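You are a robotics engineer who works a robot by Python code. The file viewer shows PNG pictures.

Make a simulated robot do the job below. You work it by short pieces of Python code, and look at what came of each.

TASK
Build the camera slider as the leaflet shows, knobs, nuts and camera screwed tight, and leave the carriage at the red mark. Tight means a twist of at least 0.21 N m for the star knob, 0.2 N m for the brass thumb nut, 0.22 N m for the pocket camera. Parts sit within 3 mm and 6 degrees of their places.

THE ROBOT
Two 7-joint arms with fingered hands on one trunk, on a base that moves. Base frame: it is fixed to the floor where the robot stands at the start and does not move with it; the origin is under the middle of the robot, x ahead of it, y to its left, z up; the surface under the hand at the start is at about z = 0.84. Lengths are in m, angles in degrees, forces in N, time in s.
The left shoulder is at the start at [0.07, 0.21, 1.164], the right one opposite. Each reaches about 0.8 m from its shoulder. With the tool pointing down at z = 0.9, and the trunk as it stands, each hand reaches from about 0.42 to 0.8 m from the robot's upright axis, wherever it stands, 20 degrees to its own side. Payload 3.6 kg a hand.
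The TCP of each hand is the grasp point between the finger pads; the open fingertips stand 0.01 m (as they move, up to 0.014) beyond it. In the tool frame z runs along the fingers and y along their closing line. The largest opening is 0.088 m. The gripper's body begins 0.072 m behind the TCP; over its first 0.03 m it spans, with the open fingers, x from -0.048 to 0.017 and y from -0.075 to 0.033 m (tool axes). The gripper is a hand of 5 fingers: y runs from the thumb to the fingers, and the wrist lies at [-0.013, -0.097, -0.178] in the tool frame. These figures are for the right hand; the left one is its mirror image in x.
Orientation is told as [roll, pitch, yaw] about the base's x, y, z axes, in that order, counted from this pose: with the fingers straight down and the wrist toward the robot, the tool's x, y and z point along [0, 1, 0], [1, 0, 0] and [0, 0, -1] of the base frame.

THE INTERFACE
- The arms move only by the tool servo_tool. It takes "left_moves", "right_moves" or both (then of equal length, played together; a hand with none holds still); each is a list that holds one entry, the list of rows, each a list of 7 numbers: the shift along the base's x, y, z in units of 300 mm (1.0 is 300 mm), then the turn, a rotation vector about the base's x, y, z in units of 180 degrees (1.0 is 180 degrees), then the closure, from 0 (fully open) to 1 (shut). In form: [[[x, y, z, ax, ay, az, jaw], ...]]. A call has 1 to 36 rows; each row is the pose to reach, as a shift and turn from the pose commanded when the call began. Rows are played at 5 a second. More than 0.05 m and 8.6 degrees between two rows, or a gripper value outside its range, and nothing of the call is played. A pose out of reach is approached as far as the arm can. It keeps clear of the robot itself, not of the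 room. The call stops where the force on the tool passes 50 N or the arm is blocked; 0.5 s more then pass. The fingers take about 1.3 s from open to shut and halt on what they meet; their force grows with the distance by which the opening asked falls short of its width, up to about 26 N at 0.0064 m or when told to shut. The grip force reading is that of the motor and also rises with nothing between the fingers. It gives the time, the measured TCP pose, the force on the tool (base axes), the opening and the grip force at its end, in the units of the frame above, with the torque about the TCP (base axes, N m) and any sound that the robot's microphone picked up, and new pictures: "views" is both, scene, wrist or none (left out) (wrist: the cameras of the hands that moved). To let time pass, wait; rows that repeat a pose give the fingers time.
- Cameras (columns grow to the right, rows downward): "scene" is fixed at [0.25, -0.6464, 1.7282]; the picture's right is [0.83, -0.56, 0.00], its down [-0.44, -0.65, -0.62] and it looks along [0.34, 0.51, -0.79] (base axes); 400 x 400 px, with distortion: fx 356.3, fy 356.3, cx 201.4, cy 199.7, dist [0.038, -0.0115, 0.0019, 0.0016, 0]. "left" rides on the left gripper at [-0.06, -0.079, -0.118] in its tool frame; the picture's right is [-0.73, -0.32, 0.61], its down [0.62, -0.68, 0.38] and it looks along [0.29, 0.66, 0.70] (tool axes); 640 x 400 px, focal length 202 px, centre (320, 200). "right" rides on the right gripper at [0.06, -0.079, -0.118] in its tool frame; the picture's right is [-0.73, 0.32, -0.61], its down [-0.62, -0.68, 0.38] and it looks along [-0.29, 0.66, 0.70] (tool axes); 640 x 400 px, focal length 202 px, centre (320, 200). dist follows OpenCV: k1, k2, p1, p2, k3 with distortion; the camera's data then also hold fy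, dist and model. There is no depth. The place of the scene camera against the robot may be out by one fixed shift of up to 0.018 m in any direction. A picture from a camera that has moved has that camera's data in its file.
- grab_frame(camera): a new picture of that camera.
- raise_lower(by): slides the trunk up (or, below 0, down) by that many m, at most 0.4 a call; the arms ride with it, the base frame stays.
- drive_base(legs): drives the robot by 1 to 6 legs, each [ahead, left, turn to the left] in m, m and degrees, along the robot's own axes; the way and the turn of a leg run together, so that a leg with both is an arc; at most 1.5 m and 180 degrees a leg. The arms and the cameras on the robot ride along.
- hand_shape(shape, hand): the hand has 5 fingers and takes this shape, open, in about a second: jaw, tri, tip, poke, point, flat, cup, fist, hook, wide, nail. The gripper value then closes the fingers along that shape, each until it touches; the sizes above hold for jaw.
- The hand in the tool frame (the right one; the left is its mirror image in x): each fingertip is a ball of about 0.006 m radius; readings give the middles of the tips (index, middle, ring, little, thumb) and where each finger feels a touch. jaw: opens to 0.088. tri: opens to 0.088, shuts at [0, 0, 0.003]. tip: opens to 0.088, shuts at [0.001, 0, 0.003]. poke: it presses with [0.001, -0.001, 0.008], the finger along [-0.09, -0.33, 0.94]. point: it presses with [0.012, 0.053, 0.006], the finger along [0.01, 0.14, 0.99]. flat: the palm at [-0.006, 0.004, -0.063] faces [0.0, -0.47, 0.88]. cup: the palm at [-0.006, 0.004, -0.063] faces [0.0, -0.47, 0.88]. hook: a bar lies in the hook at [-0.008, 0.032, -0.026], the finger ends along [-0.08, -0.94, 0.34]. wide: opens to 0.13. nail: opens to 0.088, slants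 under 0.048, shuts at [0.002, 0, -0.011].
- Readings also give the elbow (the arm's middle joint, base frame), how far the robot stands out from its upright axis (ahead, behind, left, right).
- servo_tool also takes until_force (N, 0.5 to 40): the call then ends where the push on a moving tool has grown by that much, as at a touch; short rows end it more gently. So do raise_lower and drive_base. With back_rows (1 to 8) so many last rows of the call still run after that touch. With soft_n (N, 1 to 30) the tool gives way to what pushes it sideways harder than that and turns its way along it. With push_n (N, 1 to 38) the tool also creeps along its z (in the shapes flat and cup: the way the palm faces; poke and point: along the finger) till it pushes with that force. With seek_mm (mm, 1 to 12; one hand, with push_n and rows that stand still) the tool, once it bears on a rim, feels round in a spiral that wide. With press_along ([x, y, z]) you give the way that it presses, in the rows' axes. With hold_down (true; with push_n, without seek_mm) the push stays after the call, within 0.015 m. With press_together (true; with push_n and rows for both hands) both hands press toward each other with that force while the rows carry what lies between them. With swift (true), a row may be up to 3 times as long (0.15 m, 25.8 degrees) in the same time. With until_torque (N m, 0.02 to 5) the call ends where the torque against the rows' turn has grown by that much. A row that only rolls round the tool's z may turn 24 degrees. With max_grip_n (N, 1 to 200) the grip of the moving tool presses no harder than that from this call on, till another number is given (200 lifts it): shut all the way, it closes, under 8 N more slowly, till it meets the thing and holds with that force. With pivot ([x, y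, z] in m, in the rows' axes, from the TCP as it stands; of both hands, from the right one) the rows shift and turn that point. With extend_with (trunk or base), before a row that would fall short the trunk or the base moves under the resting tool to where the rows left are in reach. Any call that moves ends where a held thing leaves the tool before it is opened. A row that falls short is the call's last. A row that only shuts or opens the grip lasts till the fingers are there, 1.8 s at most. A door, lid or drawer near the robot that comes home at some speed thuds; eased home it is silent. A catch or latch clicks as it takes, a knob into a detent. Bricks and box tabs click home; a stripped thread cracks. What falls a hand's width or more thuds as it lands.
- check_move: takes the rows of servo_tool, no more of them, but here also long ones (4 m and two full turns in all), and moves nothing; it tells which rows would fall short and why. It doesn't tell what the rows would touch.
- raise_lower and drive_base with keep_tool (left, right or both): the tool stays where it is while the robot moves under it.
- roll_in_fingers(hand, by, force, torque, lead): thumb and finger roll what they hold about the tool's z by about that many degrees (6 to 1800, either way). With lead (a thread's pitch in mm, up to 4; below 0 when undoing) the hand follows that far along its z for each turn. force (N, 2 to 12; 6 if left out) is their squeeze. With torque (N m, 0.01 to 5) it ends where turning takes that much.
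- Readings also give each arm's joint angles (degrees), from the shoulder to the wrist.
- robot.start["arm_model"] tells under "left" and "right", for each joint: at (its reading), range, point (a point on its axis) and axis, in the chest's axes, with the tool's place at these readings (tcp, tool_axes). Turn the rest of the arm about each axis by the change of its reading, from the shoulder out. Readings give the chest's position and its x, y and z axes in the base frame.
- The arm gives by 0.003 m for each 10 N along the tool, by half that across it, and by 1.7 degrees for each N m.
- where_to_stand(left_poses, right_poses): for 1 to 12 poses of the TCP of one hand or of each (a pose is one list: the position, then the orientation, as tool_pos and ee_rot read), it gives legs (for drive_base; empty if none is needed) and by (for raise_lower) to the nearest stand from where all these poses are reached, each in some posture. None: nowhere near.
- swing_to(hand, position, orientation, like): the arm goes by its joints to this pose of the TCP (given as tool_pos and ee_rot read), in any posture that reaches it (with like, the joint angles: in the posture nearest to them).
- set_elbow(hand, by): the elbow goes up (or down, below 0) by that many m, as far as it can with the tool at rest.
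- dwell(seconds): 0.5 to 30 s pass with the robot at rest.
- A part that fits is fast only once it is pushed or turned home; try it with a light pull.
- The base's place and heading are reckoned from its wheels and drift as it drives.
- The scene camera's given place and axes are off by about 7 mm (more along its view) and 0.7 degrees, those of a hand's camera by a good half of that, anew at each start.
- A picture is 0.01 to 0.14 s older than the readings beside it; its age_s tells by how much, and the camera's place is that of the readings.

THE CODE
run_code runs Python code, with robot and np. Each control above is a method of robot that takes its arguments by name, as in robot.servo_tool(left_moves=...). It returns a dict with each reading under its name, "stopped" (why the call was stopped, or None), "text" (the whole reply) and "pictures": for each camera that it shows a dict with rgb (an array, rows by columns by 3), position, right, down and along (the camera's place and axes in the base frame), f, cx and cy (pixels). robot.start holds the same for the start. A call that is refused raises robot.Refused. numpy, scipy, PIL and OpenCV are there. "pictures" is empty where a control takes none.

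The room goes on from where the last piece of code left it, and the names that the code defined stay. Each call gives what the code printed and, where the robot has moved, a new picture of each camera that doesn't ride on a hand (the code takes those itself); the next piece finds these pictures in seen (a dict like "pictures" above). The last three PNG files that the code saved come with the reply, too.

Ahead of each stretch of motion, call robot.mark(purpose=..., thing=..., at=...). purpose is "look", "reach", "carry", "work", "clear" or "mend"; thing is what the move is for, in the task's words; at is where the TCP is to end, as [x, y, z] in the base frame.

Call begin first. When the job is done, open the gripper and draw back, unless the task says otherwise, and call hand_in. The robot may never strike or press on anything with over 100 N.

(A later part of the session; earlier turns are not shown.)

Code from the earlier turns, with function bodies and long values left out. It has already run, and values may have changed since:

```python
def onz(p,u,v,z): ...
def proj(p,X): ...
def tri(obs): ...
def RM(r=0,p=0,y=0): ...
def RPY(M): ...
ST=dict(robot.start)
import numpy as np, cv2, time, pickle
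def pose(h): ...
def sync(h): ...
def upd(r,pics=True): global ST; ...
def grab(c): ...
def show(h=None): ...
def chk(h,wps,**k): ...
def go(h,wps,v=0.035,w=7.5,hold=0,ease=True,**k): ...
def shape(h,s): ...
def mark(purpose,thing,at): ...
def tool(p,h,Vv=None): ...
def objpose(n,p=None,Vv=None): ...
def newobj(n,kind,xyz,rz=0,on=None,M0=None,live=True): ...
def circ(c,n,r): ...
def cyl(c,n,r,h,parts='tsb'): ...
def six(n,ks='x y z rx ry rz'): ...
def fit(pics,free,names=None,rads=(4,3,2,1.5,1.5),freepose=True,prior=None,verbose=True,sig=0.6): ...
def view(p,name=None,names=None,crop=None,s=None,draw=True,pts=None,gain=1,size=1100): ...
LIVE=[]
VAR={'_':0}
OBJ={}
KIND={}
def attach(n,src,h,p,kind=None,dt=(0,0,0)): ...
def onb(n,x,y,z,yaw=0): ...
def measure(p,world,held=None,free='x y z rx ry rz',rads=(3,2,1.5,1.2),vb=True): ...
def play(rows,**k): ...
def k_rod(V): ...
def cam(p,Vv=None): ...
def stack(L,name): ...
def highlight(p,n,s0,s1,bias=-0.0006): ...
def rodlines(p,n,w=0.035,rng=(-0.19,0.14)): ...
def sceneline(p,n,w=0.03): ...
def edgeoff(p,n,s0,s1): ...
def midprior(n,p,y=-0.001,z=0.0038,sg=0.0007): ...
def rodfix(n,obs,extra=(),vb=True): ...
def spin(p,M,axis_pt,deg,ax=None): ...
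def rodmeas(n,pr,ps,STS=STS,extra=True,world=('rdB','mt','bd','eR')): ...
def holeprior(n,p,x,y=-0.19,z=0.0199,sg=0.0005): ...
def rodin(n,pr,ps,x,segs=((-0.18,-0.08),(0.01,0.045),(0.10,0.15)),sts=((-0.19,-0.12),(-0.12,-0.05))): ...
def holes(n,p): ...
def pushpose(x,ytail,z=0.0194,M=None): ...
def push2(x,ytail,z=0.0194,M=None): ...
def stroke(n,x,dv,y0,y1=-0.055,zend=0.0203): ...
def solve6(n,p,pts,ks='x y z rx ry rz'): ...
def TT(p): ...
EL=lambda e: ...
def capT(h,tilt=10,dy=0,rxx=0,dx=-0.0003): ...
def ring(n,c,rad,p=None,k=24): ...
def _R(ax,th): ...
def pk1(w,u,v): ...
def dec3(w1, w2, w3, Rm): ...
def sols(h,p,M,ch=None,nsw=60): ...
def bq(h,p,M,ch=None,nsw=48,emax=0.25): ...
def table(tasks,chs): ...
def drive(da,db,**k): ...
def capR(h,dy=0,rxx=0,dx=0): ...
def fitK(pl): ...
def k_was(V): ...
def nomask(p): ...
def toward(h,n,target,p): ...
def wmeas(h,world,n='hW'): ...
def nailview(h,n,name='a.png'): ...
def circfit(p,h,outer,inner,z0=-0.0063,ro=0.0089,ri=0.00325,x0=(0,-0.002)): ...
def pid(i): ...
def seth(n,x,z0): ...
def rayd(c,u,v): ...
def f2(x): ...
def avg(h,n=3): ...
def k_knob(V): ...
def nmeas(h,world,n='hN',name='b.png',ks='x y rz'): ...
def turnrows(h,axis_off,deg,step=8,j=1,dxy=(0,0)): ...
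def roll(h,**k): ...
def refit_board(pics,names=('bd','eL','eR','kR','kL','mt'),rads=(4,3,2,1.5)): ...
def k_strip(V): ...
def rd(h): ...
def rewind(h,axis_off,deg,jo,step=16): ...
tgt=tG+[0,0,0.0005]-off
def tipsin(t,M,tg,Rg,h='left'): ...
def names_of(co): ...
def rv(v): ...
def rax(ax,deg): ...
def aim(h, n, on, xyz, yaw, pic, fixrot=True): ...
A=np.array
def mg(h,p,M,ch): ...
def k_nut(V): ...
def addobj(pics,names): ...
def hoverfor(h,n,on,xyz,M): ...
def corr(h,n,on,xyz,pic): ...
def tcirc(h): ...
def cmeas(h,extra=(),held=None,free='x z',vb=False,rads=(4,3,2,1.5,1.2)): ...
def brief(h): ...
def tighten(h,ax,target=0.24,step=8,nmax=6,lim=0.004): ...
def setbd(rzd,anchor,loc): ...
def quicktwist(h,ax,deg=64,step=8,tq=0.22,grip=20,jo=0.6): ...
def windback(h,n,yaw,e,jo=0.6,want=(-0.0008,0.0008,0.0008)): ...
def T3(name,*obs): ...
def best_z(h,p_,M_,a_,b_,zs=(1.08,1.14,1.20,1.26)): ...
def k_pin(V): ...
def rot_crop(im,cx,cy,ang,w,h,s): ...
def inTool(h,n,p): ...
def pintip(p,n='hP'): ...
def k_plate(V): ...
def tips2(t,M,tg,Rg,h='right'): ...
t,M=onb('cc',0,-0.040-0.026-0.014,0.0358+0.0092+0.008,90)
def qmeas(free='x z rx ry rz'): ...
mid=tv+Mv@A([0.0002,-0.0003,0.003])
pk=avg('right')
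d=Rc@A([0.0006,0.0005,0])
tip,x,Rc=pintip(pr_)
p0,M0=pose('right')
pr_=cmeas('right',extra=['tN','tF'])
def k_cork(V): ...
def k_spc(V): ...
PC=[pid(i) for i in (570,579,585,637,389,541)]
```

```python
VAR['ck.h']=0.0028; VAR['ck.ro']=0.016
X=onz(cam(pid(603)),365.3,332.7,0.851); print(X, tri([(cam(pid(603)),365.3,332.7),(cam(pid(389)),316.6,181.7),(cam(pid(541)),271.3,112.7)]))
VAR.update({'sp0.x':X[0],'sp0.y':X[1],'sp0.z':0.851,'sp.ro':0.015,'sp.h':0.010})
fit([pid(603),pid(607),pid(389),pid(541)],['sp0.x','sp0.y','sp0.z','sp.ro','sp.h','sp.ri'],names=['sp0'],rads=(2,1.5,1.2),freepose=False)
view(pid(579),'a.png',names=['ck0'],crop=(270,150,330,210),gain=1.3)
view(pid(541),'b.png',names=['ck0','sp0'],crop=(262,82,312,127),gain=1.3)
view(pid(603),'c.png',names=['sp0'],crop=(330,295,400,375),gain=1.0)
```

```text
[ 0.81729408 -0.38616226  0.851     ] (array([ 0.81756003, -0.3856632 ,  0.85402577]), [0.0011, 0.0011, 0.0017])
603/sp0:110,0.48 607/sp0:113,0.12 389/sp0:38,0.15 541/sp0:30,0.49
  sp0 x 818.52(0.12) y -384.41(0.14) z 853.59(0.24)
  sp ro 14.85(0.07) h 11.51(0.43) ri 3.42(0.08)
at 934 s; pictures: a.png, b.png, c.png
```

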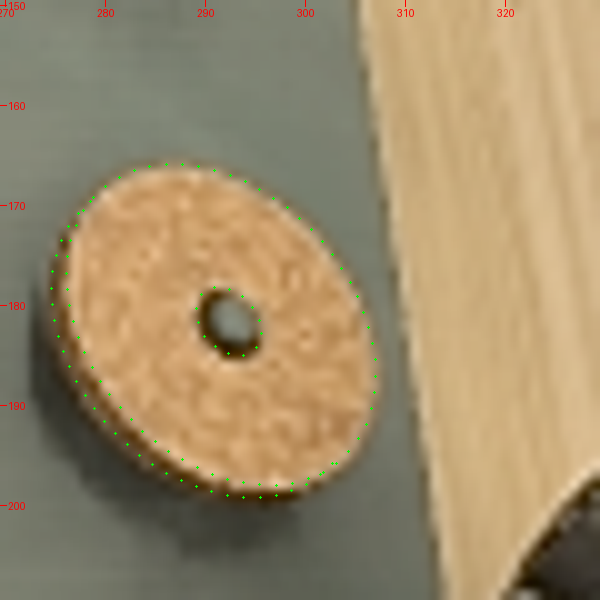

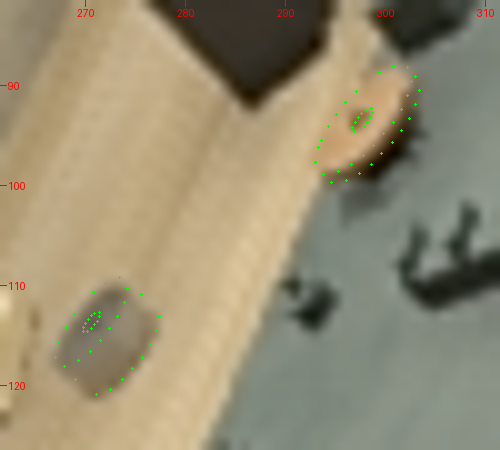

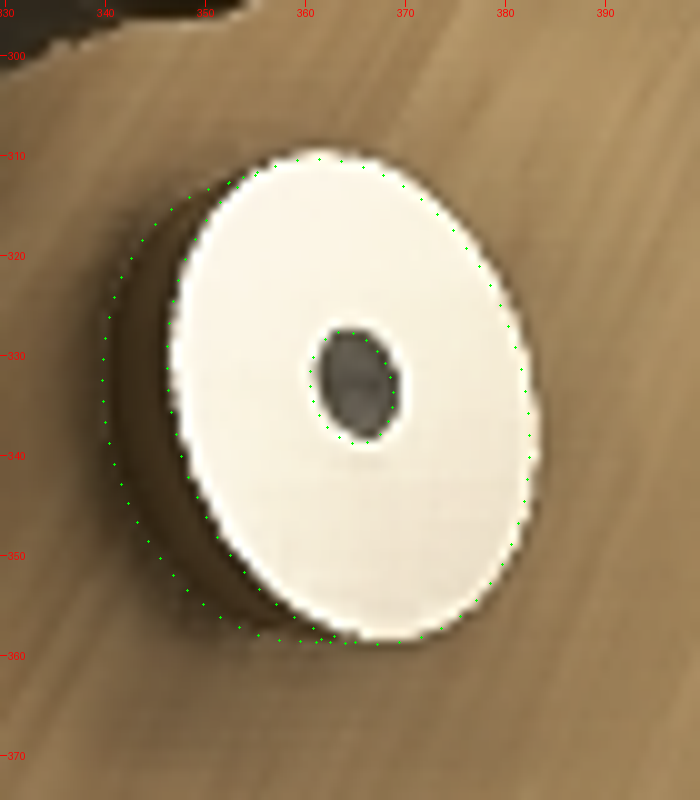

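```python
p0,M0=pose('right'); M25=RM(0,0,25); hv=A([0.7114,-0.4086,0.8571+0.022])
wps=[(p0+[0.006,-0.008,0.03],M0,0.7),(A([0.57,-0.24,0.975]),RM(0,0,60),0.35),(hv+[-0.03,0.035,0.035],RM(0,0,30),0),(hv,M25,0)]
print(chk('right',wps).split('\n')[0])
mark('reach','cork disc',hv)
r=go('right',wps)
shape('right','tri')
pr_=avg('right'); measure(pr_,['mt'],vb=True)
fit([pr_],['ck0.x','ck0.y'],names=['ck0'],rads=(4,3,2,1.2,1.0),freepose=False)
e,Mv=inTool('right','ck0',pr_)
view(pr_,'a.png',names=['ck0'],crop=(250,190,360,300),gain=1.3)
```

```text
every row is in reach
right t 937.9 rd [ 0.7103 -0.4034  0.8781] [ 0.1 -0.2 25.4] cmd [ 0.7114 -0.4086  0.8791] [ 0.  0. 25.] F [ 0.  -0.6 -0.2] T [ 0.02 -0.01 -0.02] w 0.0882 ff 0.0 q [74, 52, -106, 107, 38, -40, 56] elb [ 0.47 -0.67  1.18]
655/mt:108,0.06
  r146 x 0.33(0.11) y 0.00(0.80) z 0.08(0.18) rx -0.00(0.07) ry -0.00(0.10) rz -0.03(0.06)
655/ck0:88,0.16
  ck0 x 711.33(0.13) y -409.46(0.12)
ck0 in tool [-5.9 -0.8 20.4]
at 939 s; pictures: scene, a.png
```

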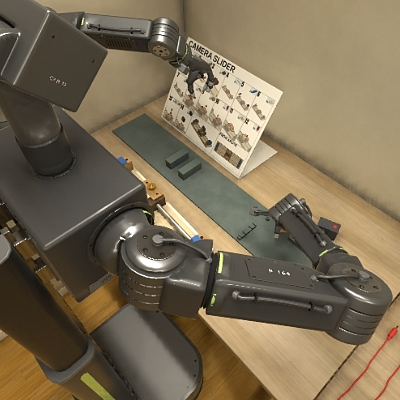

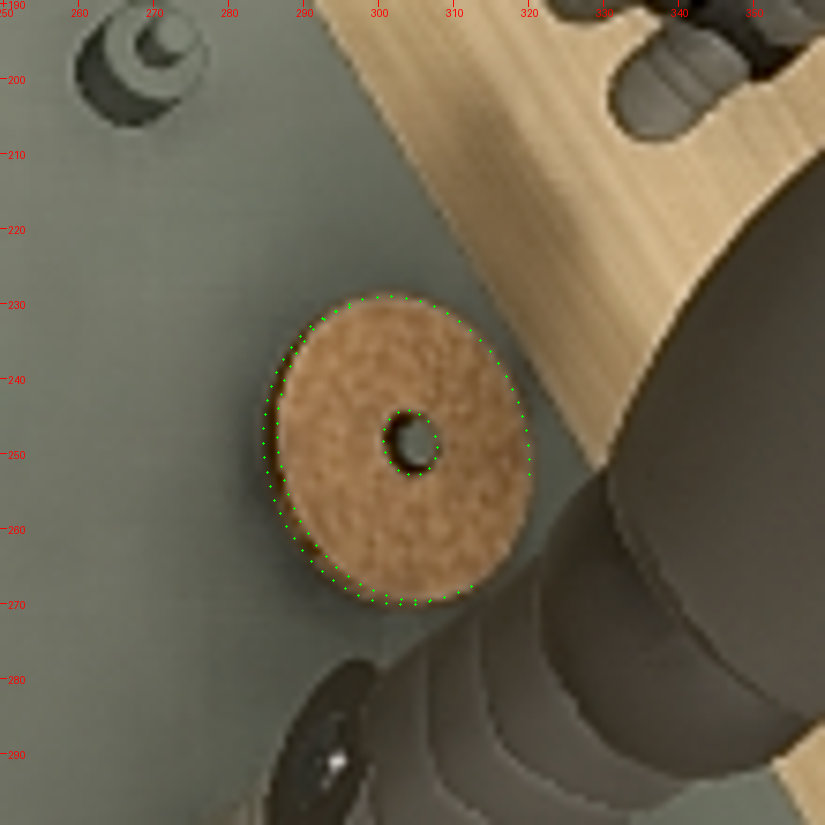

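```python
p0,M0=pose('right'); d=Mv@(e-A([0.0,0.0003,0.0015]))
r=go('right',[(p0+d+[0,0,0.009],M0,0.4),(p0+d,M0,0.53)],v=0.009,hold=1)
pr_=avg('right'); measure(pr_,['mt'],vb=True)
fit([pr_],['ck0.x','ck0.y'],names=['ck0'],rads=(3,2,1.2,1.0),freepose=False)
e,Mv=inTool('right','ck0',pr_); print(ST['right_fingertips'])
view(pr_,'a.png',names=['ck0'],crop=(270,190,370,290),gain=1.3)
```

```text
right t 940.4 rd [ 0.7126 -0.4134  0.8583] [ 0.2 -0.2 25.4] cmd [ 0.713  -0.4143  0.8602] [ 0.  0. 25.] F [-0.  -0.3  0.2] T [-0.01  0.03 -0.02] w 0.0405 ff 0.2 q [74, 51, -108, 104, 37, -36, 57] elb [ 0.47 -0.67  1.18]
658/mt:96,0.07
  r147 x 0.65(0.09) y 0.00(0.80) z 1.37(0.15) rx -0.00(0.08) ry -0.01(0.10) rz -0.00(0.07)
658/ck0:76,0.17
  ck0 x 711.20(0.12) y -409.28(0.12)
ck0 in tool [3.3 1.1 2.5]
[[0.007, 0.0263, 0.0045], [-0.0075, 0.026, 0.0021], [-0.0212, -0.0058, -0.0469], [-0.0302, -0.0062, -0.052], [0.0, -0.026, 0.0036]]
at 940 s; pictures: scene, a.png
```

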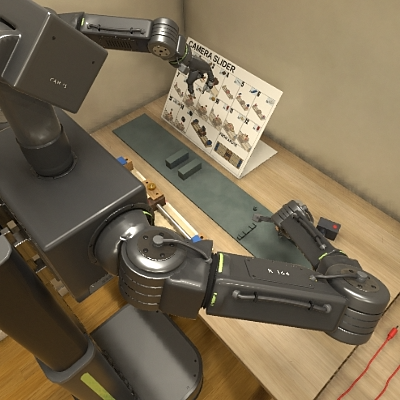

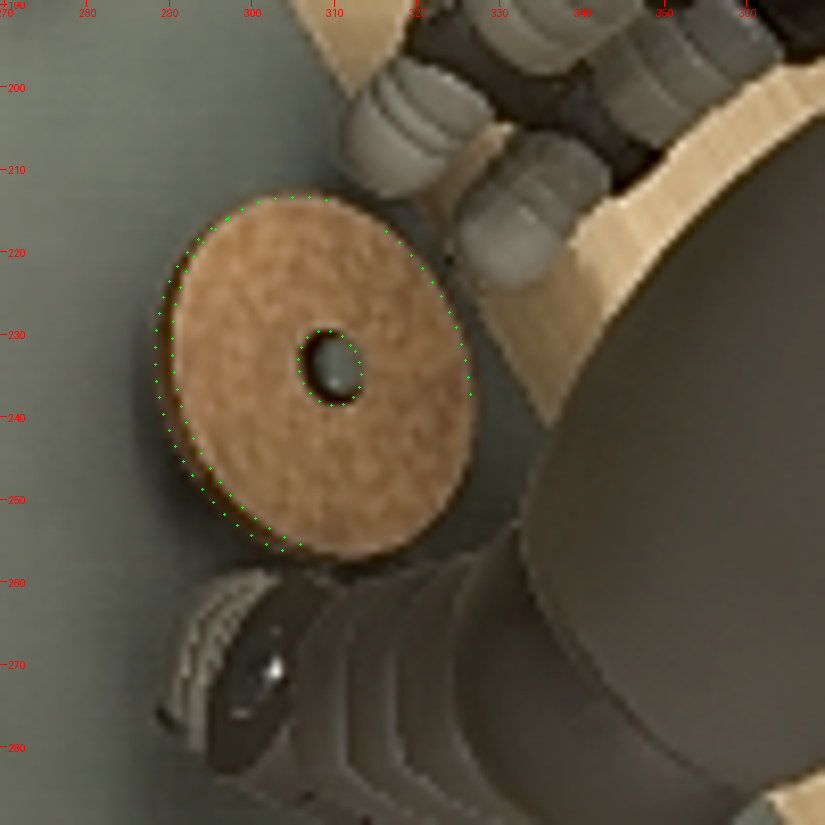

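```python
p0,M0=pose('right'); d=Mv@(e-A([0.0,0.0004,0.0011]))*A([0.8,0.8,0.9])
r=go('right',[(p0+d,M0,0.56)],v=0.003,hold=1)
pr_=avg('right'); measure(pr_,['mt'],vb=True)
fit([pr_],['ck0.x','ck0.y'],names=['ck0'],rads=(3,2,1.2,1.0),freepose=False)
e,Mv=inTool('right','ck0',pr_); print(ST['right_fingertips'])
view(pr_,'a.png',names=['ck0'],crop=(270,190,370,290),gain=1.3)
```

```text
right t 941.0 rd [ 0.7125 -0.4099  0.858 ] [ 0.2 -0.2 25.4] cmd [ 0.7123 -0.4116  0.8589] [ 0.  0. 25.] F [ 0.3 -0.  -0.6] T [-0.01  0.    0.05] w 0.0387 ff 0.0 q [74, 51, -108, 104, 36, -37, 57] elb [ 0.47 -0.67  1.18]
661/mt:89,0.05
  r148 x 0.13(0.08) y 0.00(0.80) z 0.72(0.15) rx 0.03(0.07) ry -0.00(0.10) rz -0.03(0.07)
661/ck0:68,0.17
  ck0 x 711.42(0.12) y -408.88(0.12)
ck0 in tool [0.7 0.1 1.3]
[[0.007, 0.0263, 0.0045], [-0.0081, 0.0253, 0.0033], [-0.0203, -0.0063, -0.0454], [-0.0302, -0.0062, -0.052], [0.0, -0.026, 0.0036]]
at 941 s; pictures: scene, a.png
```

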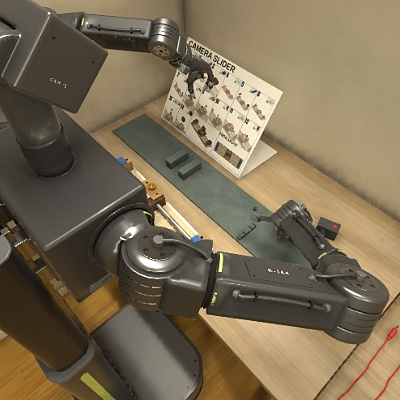

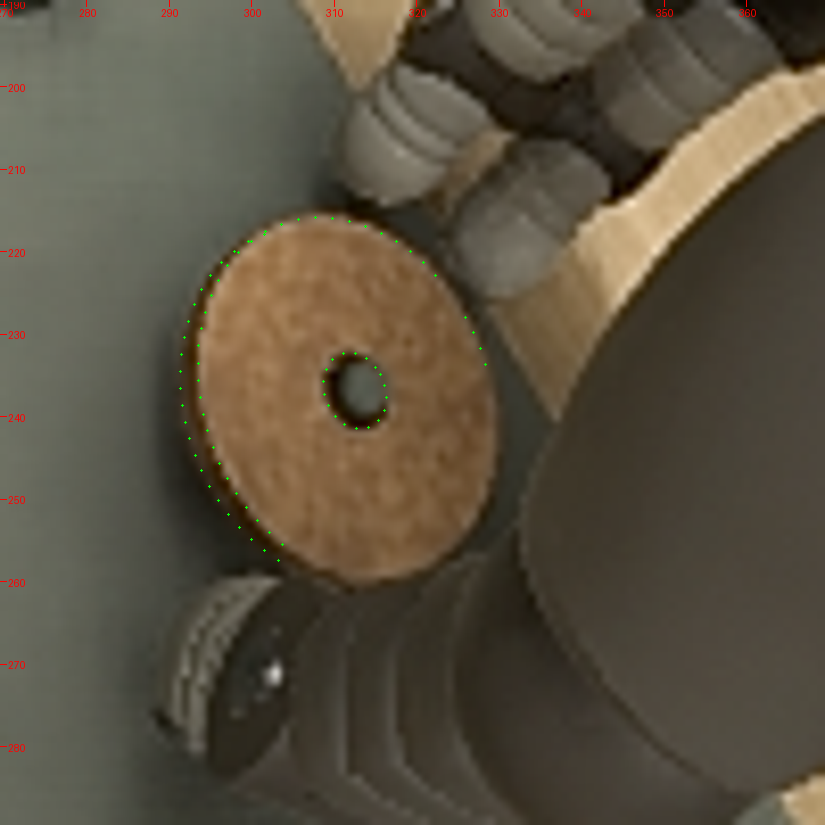

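```python
p0,M0=pose('right')
r=play({'right':[(p0,M0,0.6),(p0,M0,1),(p0,M0,1)]},max_grip_n=2)
pk=avg('right'); measure(pk,['mt'],vb=False); attach('hC','ck0','right',pk)
mark('carry','cork disc',(0.466,-0.071,0.935))
r=play({'right':[(p0+[0,0,z],M0,1) for z in (0.002,0.006,0.012,0.018)]})
pr_=avg('right'); measure(pr_,['mt'],held='hC',free='x y z rx ry',vb=True)
view(pr_,'a.png',names=['hC'],crop=(270,190,370,290),gain=1.3)
```

```text
right t 942.4 rd [ 0.7122 -0.4099  0.8576] [ 0.2 -0.2 25.4] cmd [ 0.7123 -0.4116  0.8589] [ 0.  0. 25.] F [ 0.2 -0.7  0.2] T [ 0.04 -0.03 -0.03] w 0.0258 ff 1.8 q [74, 51, -108, 104, 36, -37, 58] elb [ 0.47 -0.67  1.18]
  > left_mean force: [-0.12, -0.15, 0.07] | right_mean force: [0.05, 0.32, 0.24] | right_touch: [[0.0074, 0.0143, 0.0031], [-0.0044, 0.015, 0.0027], -, -, [0.0, -0.015, 0.003]]
right t 943.8 rd [ 0.7109 -0.4116  0.8784] [ 0.2 -0.2 25.4] cmd [ 0.7123 -0.4116  0.8769] [ 0.  0. 25.] F [-0.2  0.1 -0.4] T [0.04 0.   0.01] w 0.0263 ff 2.0 q [76, 53, -108, 106, 39, -38, 56] elb [ 0.47 -0.68  1.19]
  > right_touch: [[0.008, 0.0163, 0.0035], [-0.0033, 0.0135, 0.0024], -, -, [0.0024, -0.013, 0.0019]]
667/mt:107,0.07
  r150 x 0.53(0.11) y 0.00(0.80) z -0.30(0.17) rx 0.02(0.07) ry -0.01(0.10) rz -0.06(0.06)
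667/hC:48,0.22
  hC x 3.12(1.10) y 0.52(2.18) z -0.98(3.04) rx -7.36(2.55) ry 4.24(2.57)
at 944 s; pictures: scene, a.png
```

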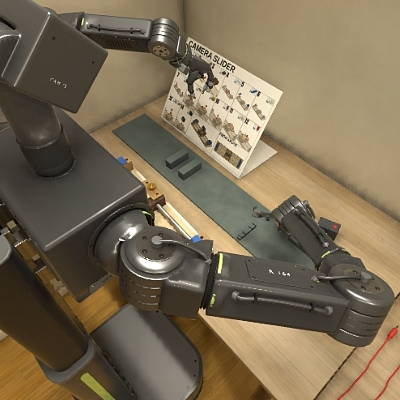

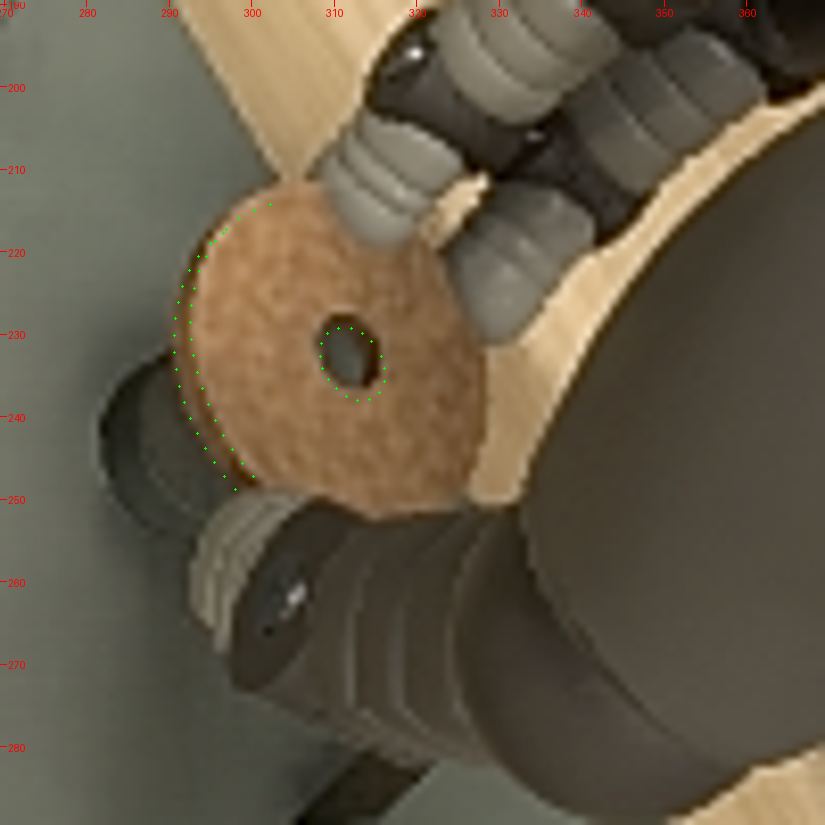

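```python
from scipy import ndimage as ndi
def corkhole(p,win=(275,195,350,275)):
    im=np.asarray(p['rgb']).astype(float)[win[1]:win[3],win[0]:win[2]]
    m=(im[...,0]>im[...,1]*1.2)&(im[...,0]>95)
    lab,n=ndi.label(~m); best=None
    for i in range(1,n+1):
        ys,xs=np.nonzero(lab==i)
        if 25<len(ys)<130 and ys.min()>0 and xs.min()>0 and ys.max()<im.shape[0]-1 and xs.max()<im.shape[1]-1: best=(xs.mean()+win[0],ys.mean()+win[1],len(ys))
    return best
p_=grab('right'); hh=corkhole(p_); print(hh)
if hh:
    tv,Mv=tool(p_,'right'); X=onz(cam(p_),hh[0],hh[1],tv[2]-0.0015); p0,M0=pose('right')
    d=A([0.7114,-0.4088,0.8573])-X; print(d)
    mark('mend','cork disc',p0+d)
    r=play({'right':[(p0+d*A([1,1,0.45]),M0,1),(p0+d*A([1,1,0.85]),M0,1),(p0+d,M0,1),(p0+d,M0,0.53),(p0+d,M0,0.53)]})
view(p_,'b.png',draw=False,crop=(270,190,370,290),gain=1.3)
pr_=avg('right'); view(pr_,'a.png',draw=False,crop=(270,190,370,290),gain=1.3)
```

```text
None
at 944 s; pictures: b.png, a.png
```

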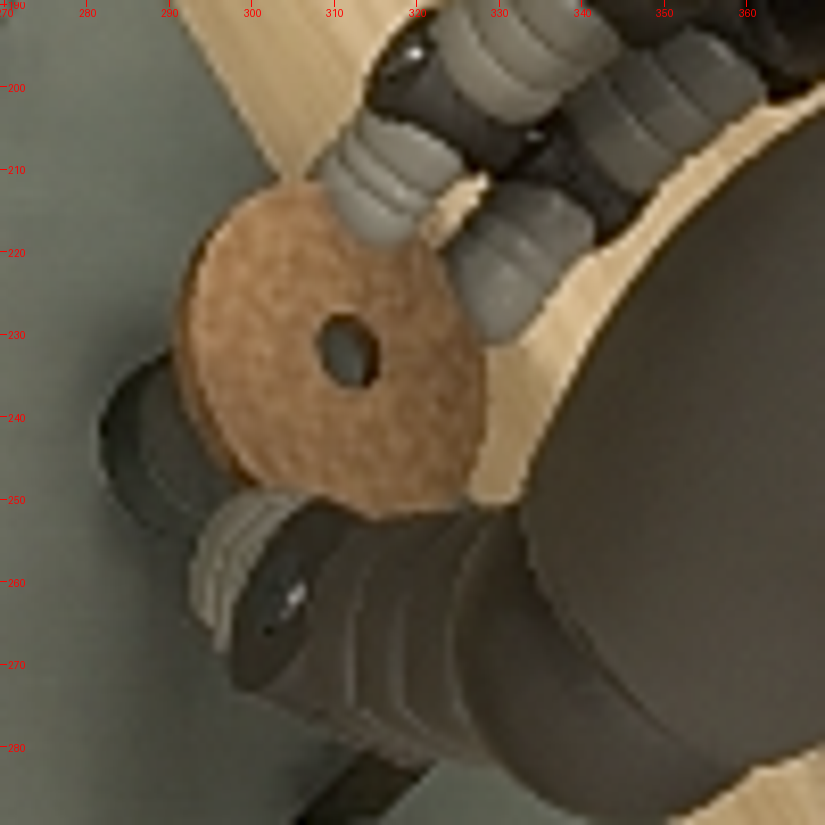

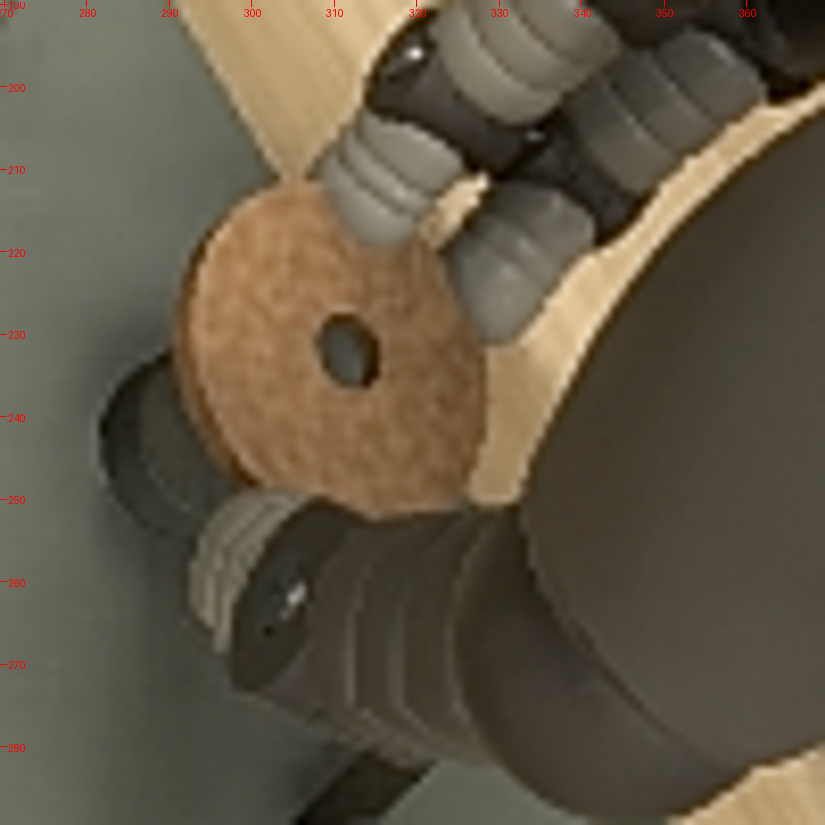

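```python
r=robot.dwell(seconds=1.0); upd(r); show('right'); print(ST['right_fingertips'])
pr_=avg('right'); view(pr_,'a.png',draw=False,crop=(270,190,370,290),gain=1.3)
```

```text
right t 944.8 rd [ 0.7108 -0.4116  0.8783] [ 0.2 -0.2 25.4] cmd [ 0.7123 -0.4116  0.8769] [ 0.  0. 25.] F [ 0.1 -0.3 -0.2] T [ 0.02 -0.    0.02] w 0.0242 ff 2.0 q [76, 53, -108, 106, 39, -38, 56] elb [ 0.47 -0.68  1.19]
  > left_mean force: [0.25, 0.01, 0.1] | right_mean force: [0.09, 0.03, -0.09] | right_touch: [[0.0069, 0.0149, 0.0037], [-0.0049, 0.0137, 0.0029], -, -, [0.0014, -0.0143, 0.0032]]
[[0.0074, 0.0172, 0.0035], [-0.0078, 0.0177, 0.0034], [-0.0207, -0.0054, -0.0497], [-0.0296, -0.0067, -0.0543], [0.0003, -0.0194, 0.0024]]
at 945 s; pictures: scene, a.png
```

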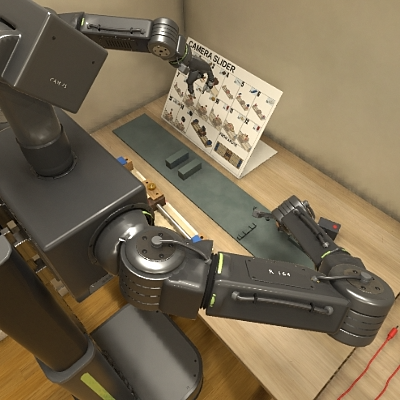

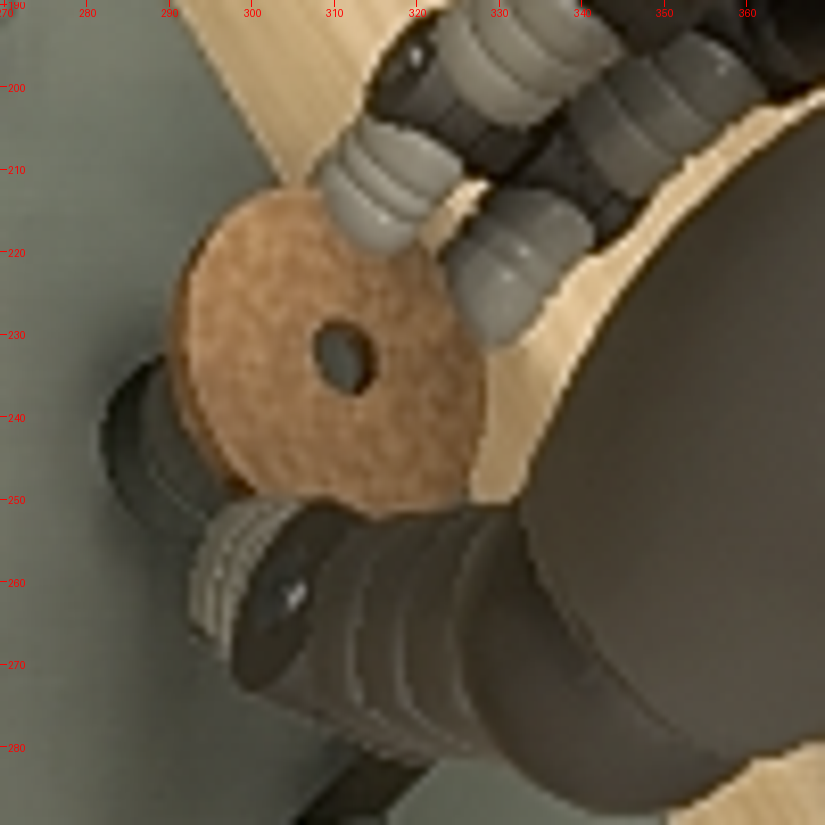

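```python
p0,M0=pose('right')
mark('carry','cork disc',(0.466,-0.071,0.935))
r=go('right',[(A([0.70,-0.385,0.892]),RM(0,0,32),1),(A([0.64,-0.25,0.90]),RM(0,0,55),1)],v=0.03,max_grip_n=1); print(ST['right_fingertips'])
pr_=avg('right'); view(pr_,'a.png',draw=False,crop=(270,190,370,290),gain=1.3)
```

```text
right t 946.9 rd [ 0.6393 -0.2466  0.8996] [-0.1  0.3 55.4] cmd [ 0.64 -0.25  0.9 ] [ 0.  0. 55.] F [ 0.3 -0.8  0.4] T [ 0.01 -0.   -0.01] w 0.0226 ff 1.1 q [80, 34, -110, 112, 45, -40, 44] elb [ 0.53 -0.6   1.19]
  > right_touch: [[0.0074, 0.0143, 0.004], -, -, -, [0.0008, -0.0142, 0.0031]]
[[0.0068, 0.0174, 0.0038], [-0.009, 0.0174, 0.0031], [-0.0214, -0.0062, -0.0484], [-0.0313, -0.0056, -0.0532], [-0.0002, -0.02, 0.0041]]
at 947 s; pictures: scene, a.png
```

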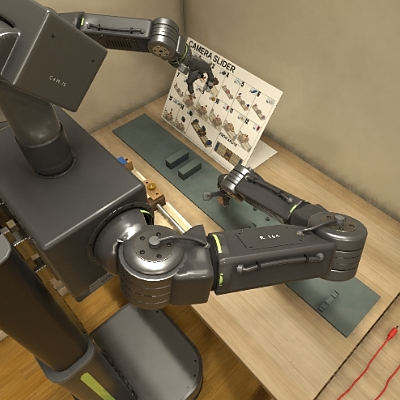

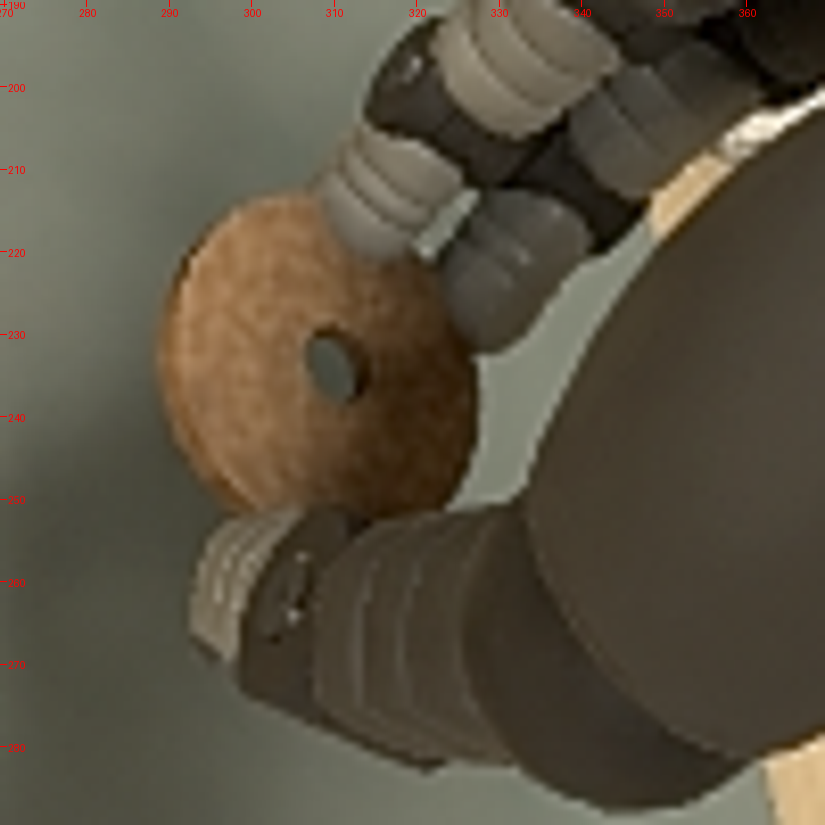

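```python
import inspect
print(pose('right'))
print(OBJ['hC']); print(OBJ['pt']); print(OBJ['cc'])
```

```text
(array([ 0.64, -0.25,  0.9 ]), array([[-0.81915204,  0.57357644,  0.        ],
       [ 0.57357644,  0.81915204,  0.        ],
       [ 0.        ,  0.        , -1.        ]]))
{'kind': 'cork', 'on': 'right', 'M0': array([[-0.42628133,  0.90458599,  0.00289999],
       [ 0.90458998,  0.42627497,  0.00257079],
       [ 0.00108931,  0.00371918, -0.99999249]])}
{'kind': 'plate', 'on': 'cc'}
{'kind': 'car', 'on': 'bd'}
at 947 s; pictures: none, as the robot has not moved
```

```python
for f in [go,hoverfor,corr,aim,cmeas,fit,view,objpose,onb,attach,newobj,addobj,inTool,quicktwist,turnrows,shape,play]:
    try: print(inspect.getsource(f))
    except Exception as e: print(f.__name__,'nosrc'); 
print({k:round(v,4) for k,v in VAR.items() if k.startswith(('hC','pt','cc','bd'))})
p=grab('right'); view(p,'a.png',draw=False,crop=(250,170,390,290))
print(onb('pt',0,0,0))
```

```text
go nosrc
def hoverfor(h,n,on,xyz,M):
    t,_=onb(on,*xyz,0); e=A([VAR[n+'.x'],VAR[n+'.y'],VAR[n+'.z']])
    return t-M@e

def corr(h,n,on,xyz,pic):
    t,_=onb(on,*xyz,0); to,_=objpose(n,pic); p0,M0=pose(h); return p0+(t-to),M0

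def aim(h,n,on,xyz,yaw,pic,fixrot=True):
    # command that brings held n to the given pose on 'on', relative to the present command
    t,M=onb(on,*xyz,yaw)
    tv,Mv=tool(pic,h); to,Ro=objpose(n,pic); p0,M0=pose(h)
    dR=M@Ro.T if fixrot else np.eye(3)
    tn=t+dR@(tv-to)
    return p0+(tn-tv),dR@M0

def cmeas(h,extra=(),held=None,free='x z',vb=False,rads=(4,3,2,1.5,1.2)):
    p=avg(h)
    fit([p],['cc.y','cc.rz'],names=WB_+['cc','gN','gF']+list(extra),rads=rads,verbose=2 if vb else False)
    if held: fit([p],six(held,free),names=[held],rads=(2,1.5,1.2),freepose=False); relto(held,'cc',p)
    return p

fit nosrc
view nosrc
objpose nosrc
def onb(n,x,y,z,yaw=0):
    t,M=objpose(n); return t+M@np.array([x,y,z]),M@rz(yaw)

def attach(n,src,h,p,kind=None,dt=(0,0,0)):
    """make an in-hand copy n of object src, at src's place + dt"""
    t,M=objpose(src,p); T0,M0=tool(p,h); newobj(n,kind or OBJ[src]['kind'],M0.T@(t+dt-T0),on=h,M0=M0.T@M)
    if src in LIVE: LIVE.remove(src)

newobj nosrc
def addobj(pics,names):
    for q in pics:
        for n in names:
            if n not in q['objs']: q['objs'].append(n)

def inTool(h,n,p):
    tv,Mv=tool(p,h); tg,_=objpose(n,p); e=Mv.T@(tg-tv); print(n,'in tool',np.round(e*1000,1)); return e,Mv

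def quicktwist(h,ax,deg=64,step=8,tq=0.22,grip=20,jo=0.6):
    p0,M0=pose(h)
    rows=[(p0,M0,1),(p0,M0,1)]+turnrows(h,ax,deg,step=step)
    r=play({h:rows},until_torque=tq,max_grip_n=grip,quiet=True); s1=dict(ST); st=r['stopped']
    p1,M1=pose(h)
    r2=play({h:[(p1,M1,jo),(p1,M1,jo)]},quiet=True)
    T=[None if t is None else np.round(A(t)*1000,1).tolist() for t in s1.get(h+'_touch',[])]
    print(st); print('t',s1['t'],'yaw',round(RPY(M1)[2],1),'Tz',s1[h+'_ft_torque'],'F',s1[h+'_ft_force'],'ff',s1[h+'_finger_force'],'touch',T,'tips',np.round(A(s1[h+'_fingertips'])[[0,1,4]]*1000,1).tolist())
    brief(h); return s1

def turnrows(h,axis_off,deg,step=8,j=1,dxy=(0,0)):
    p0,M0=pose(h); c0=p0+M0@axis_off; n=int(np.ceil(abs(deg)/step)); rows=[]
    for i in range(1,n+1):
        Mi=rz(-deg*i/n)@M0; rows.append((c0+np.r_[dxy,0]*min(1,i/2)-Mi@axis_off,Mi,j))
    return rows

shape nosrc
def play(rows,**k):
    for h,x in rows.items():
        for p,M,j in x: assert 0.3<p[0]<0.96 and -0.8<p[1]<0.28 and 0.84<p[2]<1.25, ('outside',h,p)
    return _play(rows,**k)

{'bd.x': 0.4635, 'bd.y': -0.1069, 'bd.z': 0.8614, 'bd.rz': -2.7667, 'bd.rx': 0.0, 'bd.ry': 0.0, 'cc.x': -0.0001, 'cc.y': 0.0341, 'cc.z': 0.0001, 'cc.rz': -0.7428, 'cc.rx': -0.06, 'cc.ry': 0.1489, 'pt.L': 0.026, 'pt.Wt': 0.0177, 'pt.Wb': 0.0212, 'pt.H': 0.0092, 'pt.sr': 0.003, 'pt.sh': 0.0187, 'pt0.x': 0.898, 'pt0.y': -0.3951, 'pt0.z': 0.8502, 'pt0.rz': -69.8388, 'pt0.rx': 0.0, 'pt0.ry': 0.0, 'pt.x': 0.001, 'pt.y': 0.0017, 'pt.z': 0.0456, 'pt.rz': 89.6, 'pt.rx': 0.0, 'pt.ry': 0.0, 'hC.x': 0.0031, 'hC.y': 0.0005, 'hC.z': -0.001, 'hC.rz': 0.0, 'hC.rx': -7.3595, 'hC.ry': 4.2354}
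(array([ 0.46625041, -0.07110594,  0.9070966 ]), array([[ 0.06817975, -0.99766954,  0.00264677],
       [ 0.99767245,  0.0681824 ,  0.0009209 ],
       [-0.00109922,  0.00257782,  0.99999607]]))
at 947 s; pictures: a.png
```

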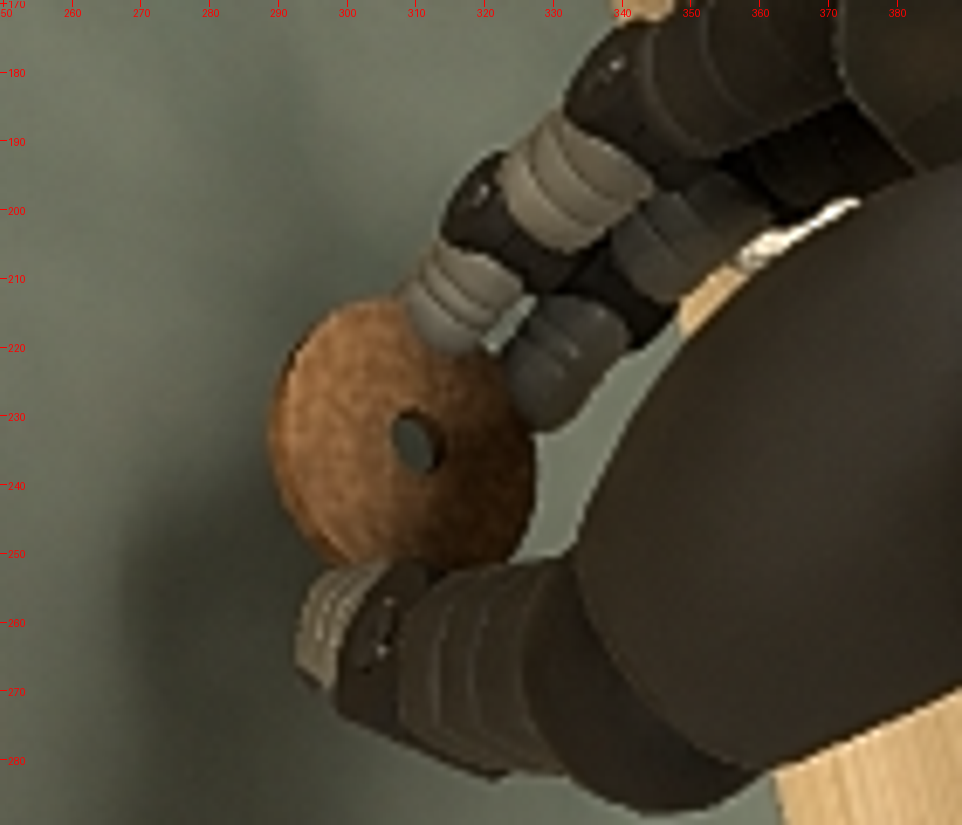

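```python
M=RM([0,0,68]) if True else None
print(M)
e=A([0.004,0.0015,0.003])
tipw,_=onb('pt',0,0,VAR['pt.sh'])
tgt=tipw-M@e+A([0,0,0.0075])
mid=A([0.53,-0.135,0.944])
print(tgt, chk('right',[(mid,RM([0,0,64]),1),(tgt+A([0,0,0.004]),M,1),(tgt,M,1)]))
```

```text
Traceback (most recent call last):
  File "code385", line 1, in <module>
    M=RM([0,0,68]) if True else None
      ~~^^^^^^^^^^
  File "code4", line 5, in RM
    def RM(r=0,p=0,y=0): return Rot.from_euler('xyz',[r,p,y],degrees=True).as_matrix()@R0
                                ~~~~~~~~~~~~~~^^^^^^^^^^^^^^^^^^^^^^^^^^^^
ValueError: setting an array element with a sequence. The requested array has an inhomogeneous shape after 1 dimensions. The detected shape was (3,) + inhomogeneous part.
at 947 s; pictures: none, as the robot has not moved
```

```python
M=RM(0,0,68)
e=A([0.004,0.0015,0.003])
tipw,_=onb('pt',0,0,VAR['pt.sh'])
tgt=tipw-M@e+A([0,0,0.0075])
mid=A([0.53,-0.135,0.944])
print(tgt, chk('right',[(mid,RM(0,0,64),1),(tgt+A([0,0,0.004]),M,1),(tgt,M,1)]))
```

```text
[ 0.46944679 -0.0739779   0.93631884] every row is in reach
right fingertips at the last pose, as now bent (base frame): [[0.472, 0.014, 0.932], [0.487, 0.01, 0.933], [0.494, -0.015, 0.985], [0.504, -0.017, 0.99], [0.471, -0.024, 0.933]]
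at 947 s; pictures: scene
```

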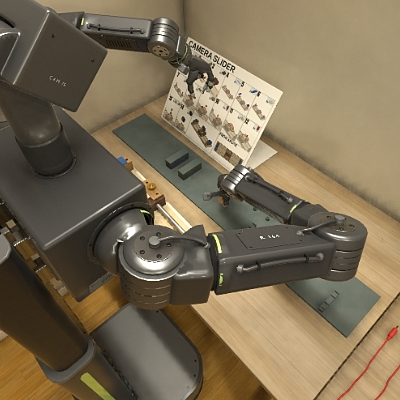

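```python
mark('carry','cork disc',tgt)
r=go('right',[(mid,RM(0,0,64),1),(tgt+A([0.004,-0.004,0.005]),M,1),(tgt,M,1)],v=0.04,quiet=True)
brief('right'); print(ST['right_touch'])
p=grab('right'); pc1=p
view(p,'a.png',draw=False,crop=(250,170,390,290))
view(p,'b.png',names=['pt','cc','tN','tF','pL','pR'],crop=(220,150,420,330))
```

```text
yaw 68.3 Tz 0.01 F [-0.6, -0.4, -0.3] ff 1.5 touch [[6.2, 15.0, 3.9], None, [1.4, -14.0, 2.9]] tips [[6.8, 17.4, 3.8], [-9.0, 17.4, 3.1], [-0.2, -20.0, 4.1]]
[[0.0062, 0.015, 0.0039], None, None, None, [0.0014, -0.014, 0.0029]]
at 950 s; pictures: scene, a.png, b.png
```

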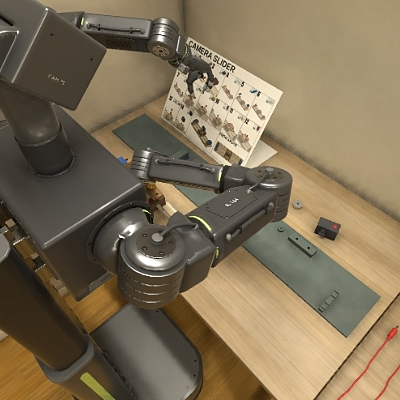

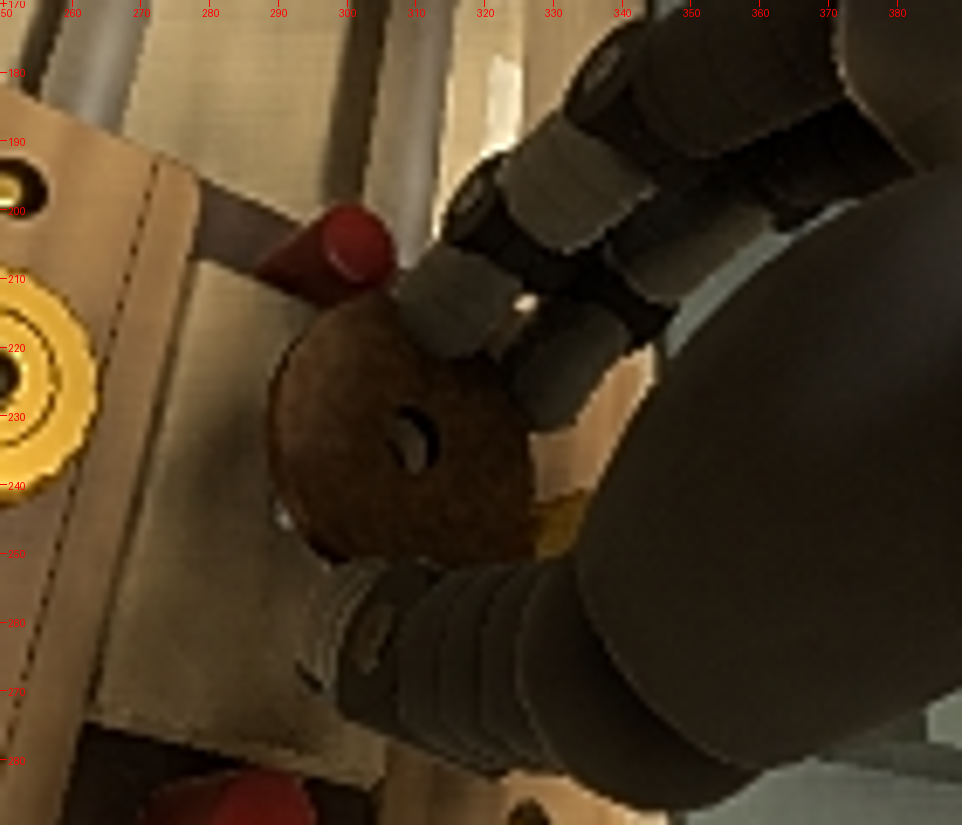

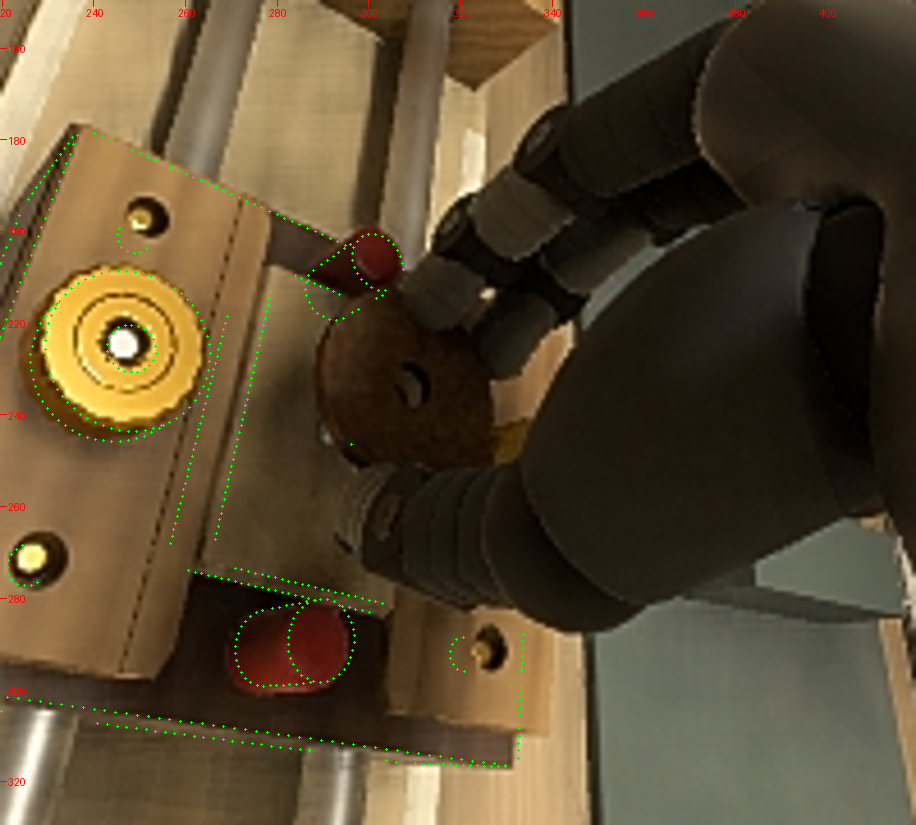

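```python
p=cmeas('right',extra=['tN','tF','pL','pR','pt'],vb=True); pc1=p
print(VAR['cc.y'],VAR['cc.rz'])
tv,Mv=tool(p,'right'); print(tv,RPY(Mv),pose('right')[0])
tipw,_=onb('pt',0,0,VAR['pt.sh']); print('tip',tipw, 'in tool',Mv.T@(tipw-tv)*1000, proj(cam(p),tipw))
fit([p],six('hC','x y rx ry'),names=['hC'],rads=(3,2,1.5,1.2),freepose=False)
print({k:round(v,4) for k,v in VAR.items() if k.startswith(('hC','cork'))})
view(p,'b.png',names=['pt','cc','tN','tF','pL','pR','hC'],crop=(220,150,420,330))
view(p,'a.png',names=['hC'],crop=(270,195,350,270),gain=2)
```

```text
682/bd:94,0.31 682/cc:273,0.32 682/eL:178,0.23 682/gF:60,0.32 682/gN:253,0.15 682/kL:70,0.20 682/pL:29,0.73 682/pR:42,0.55 682/pt:98,0.28 682/tN:96,0.34
  cc y 34.00(0.27) rz -0.71(0.07)
  r152 x 1.79(0.06) y 0.13(0.30) z -0.86(0.13) rx -0.02(0.06) ry -0.08(0.06) rz -0.04(0.04)
0.033996336524914114 -0.7059637337056395
[ 0.47022208 -0.07171071  0.93254785] [-0.11438575  0.07402702 68.14372605] [ 0.46944679 -0.0739779   0.93631884]
tip [ 0.46629371 -0.07119558  0.92581884] in tool [ 3.85119669 -0.97564575  6.72259842] [304.71009959 237.4059252 ]
682/hC:54,0.17
  hC x 4.93(0.14) y -0.60(0.20) rx -1.63(2.04) ry 1.37(1.36)
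{'hC.x': 0.0049, 'hC.y': -0.0006, 'hC.z': -0.001, 'hC.rz': 0.0, 'hC.rx': -1.6348, 'hC.ry': 1.3694}
at 950 s; pictures: b.png, a.png
```

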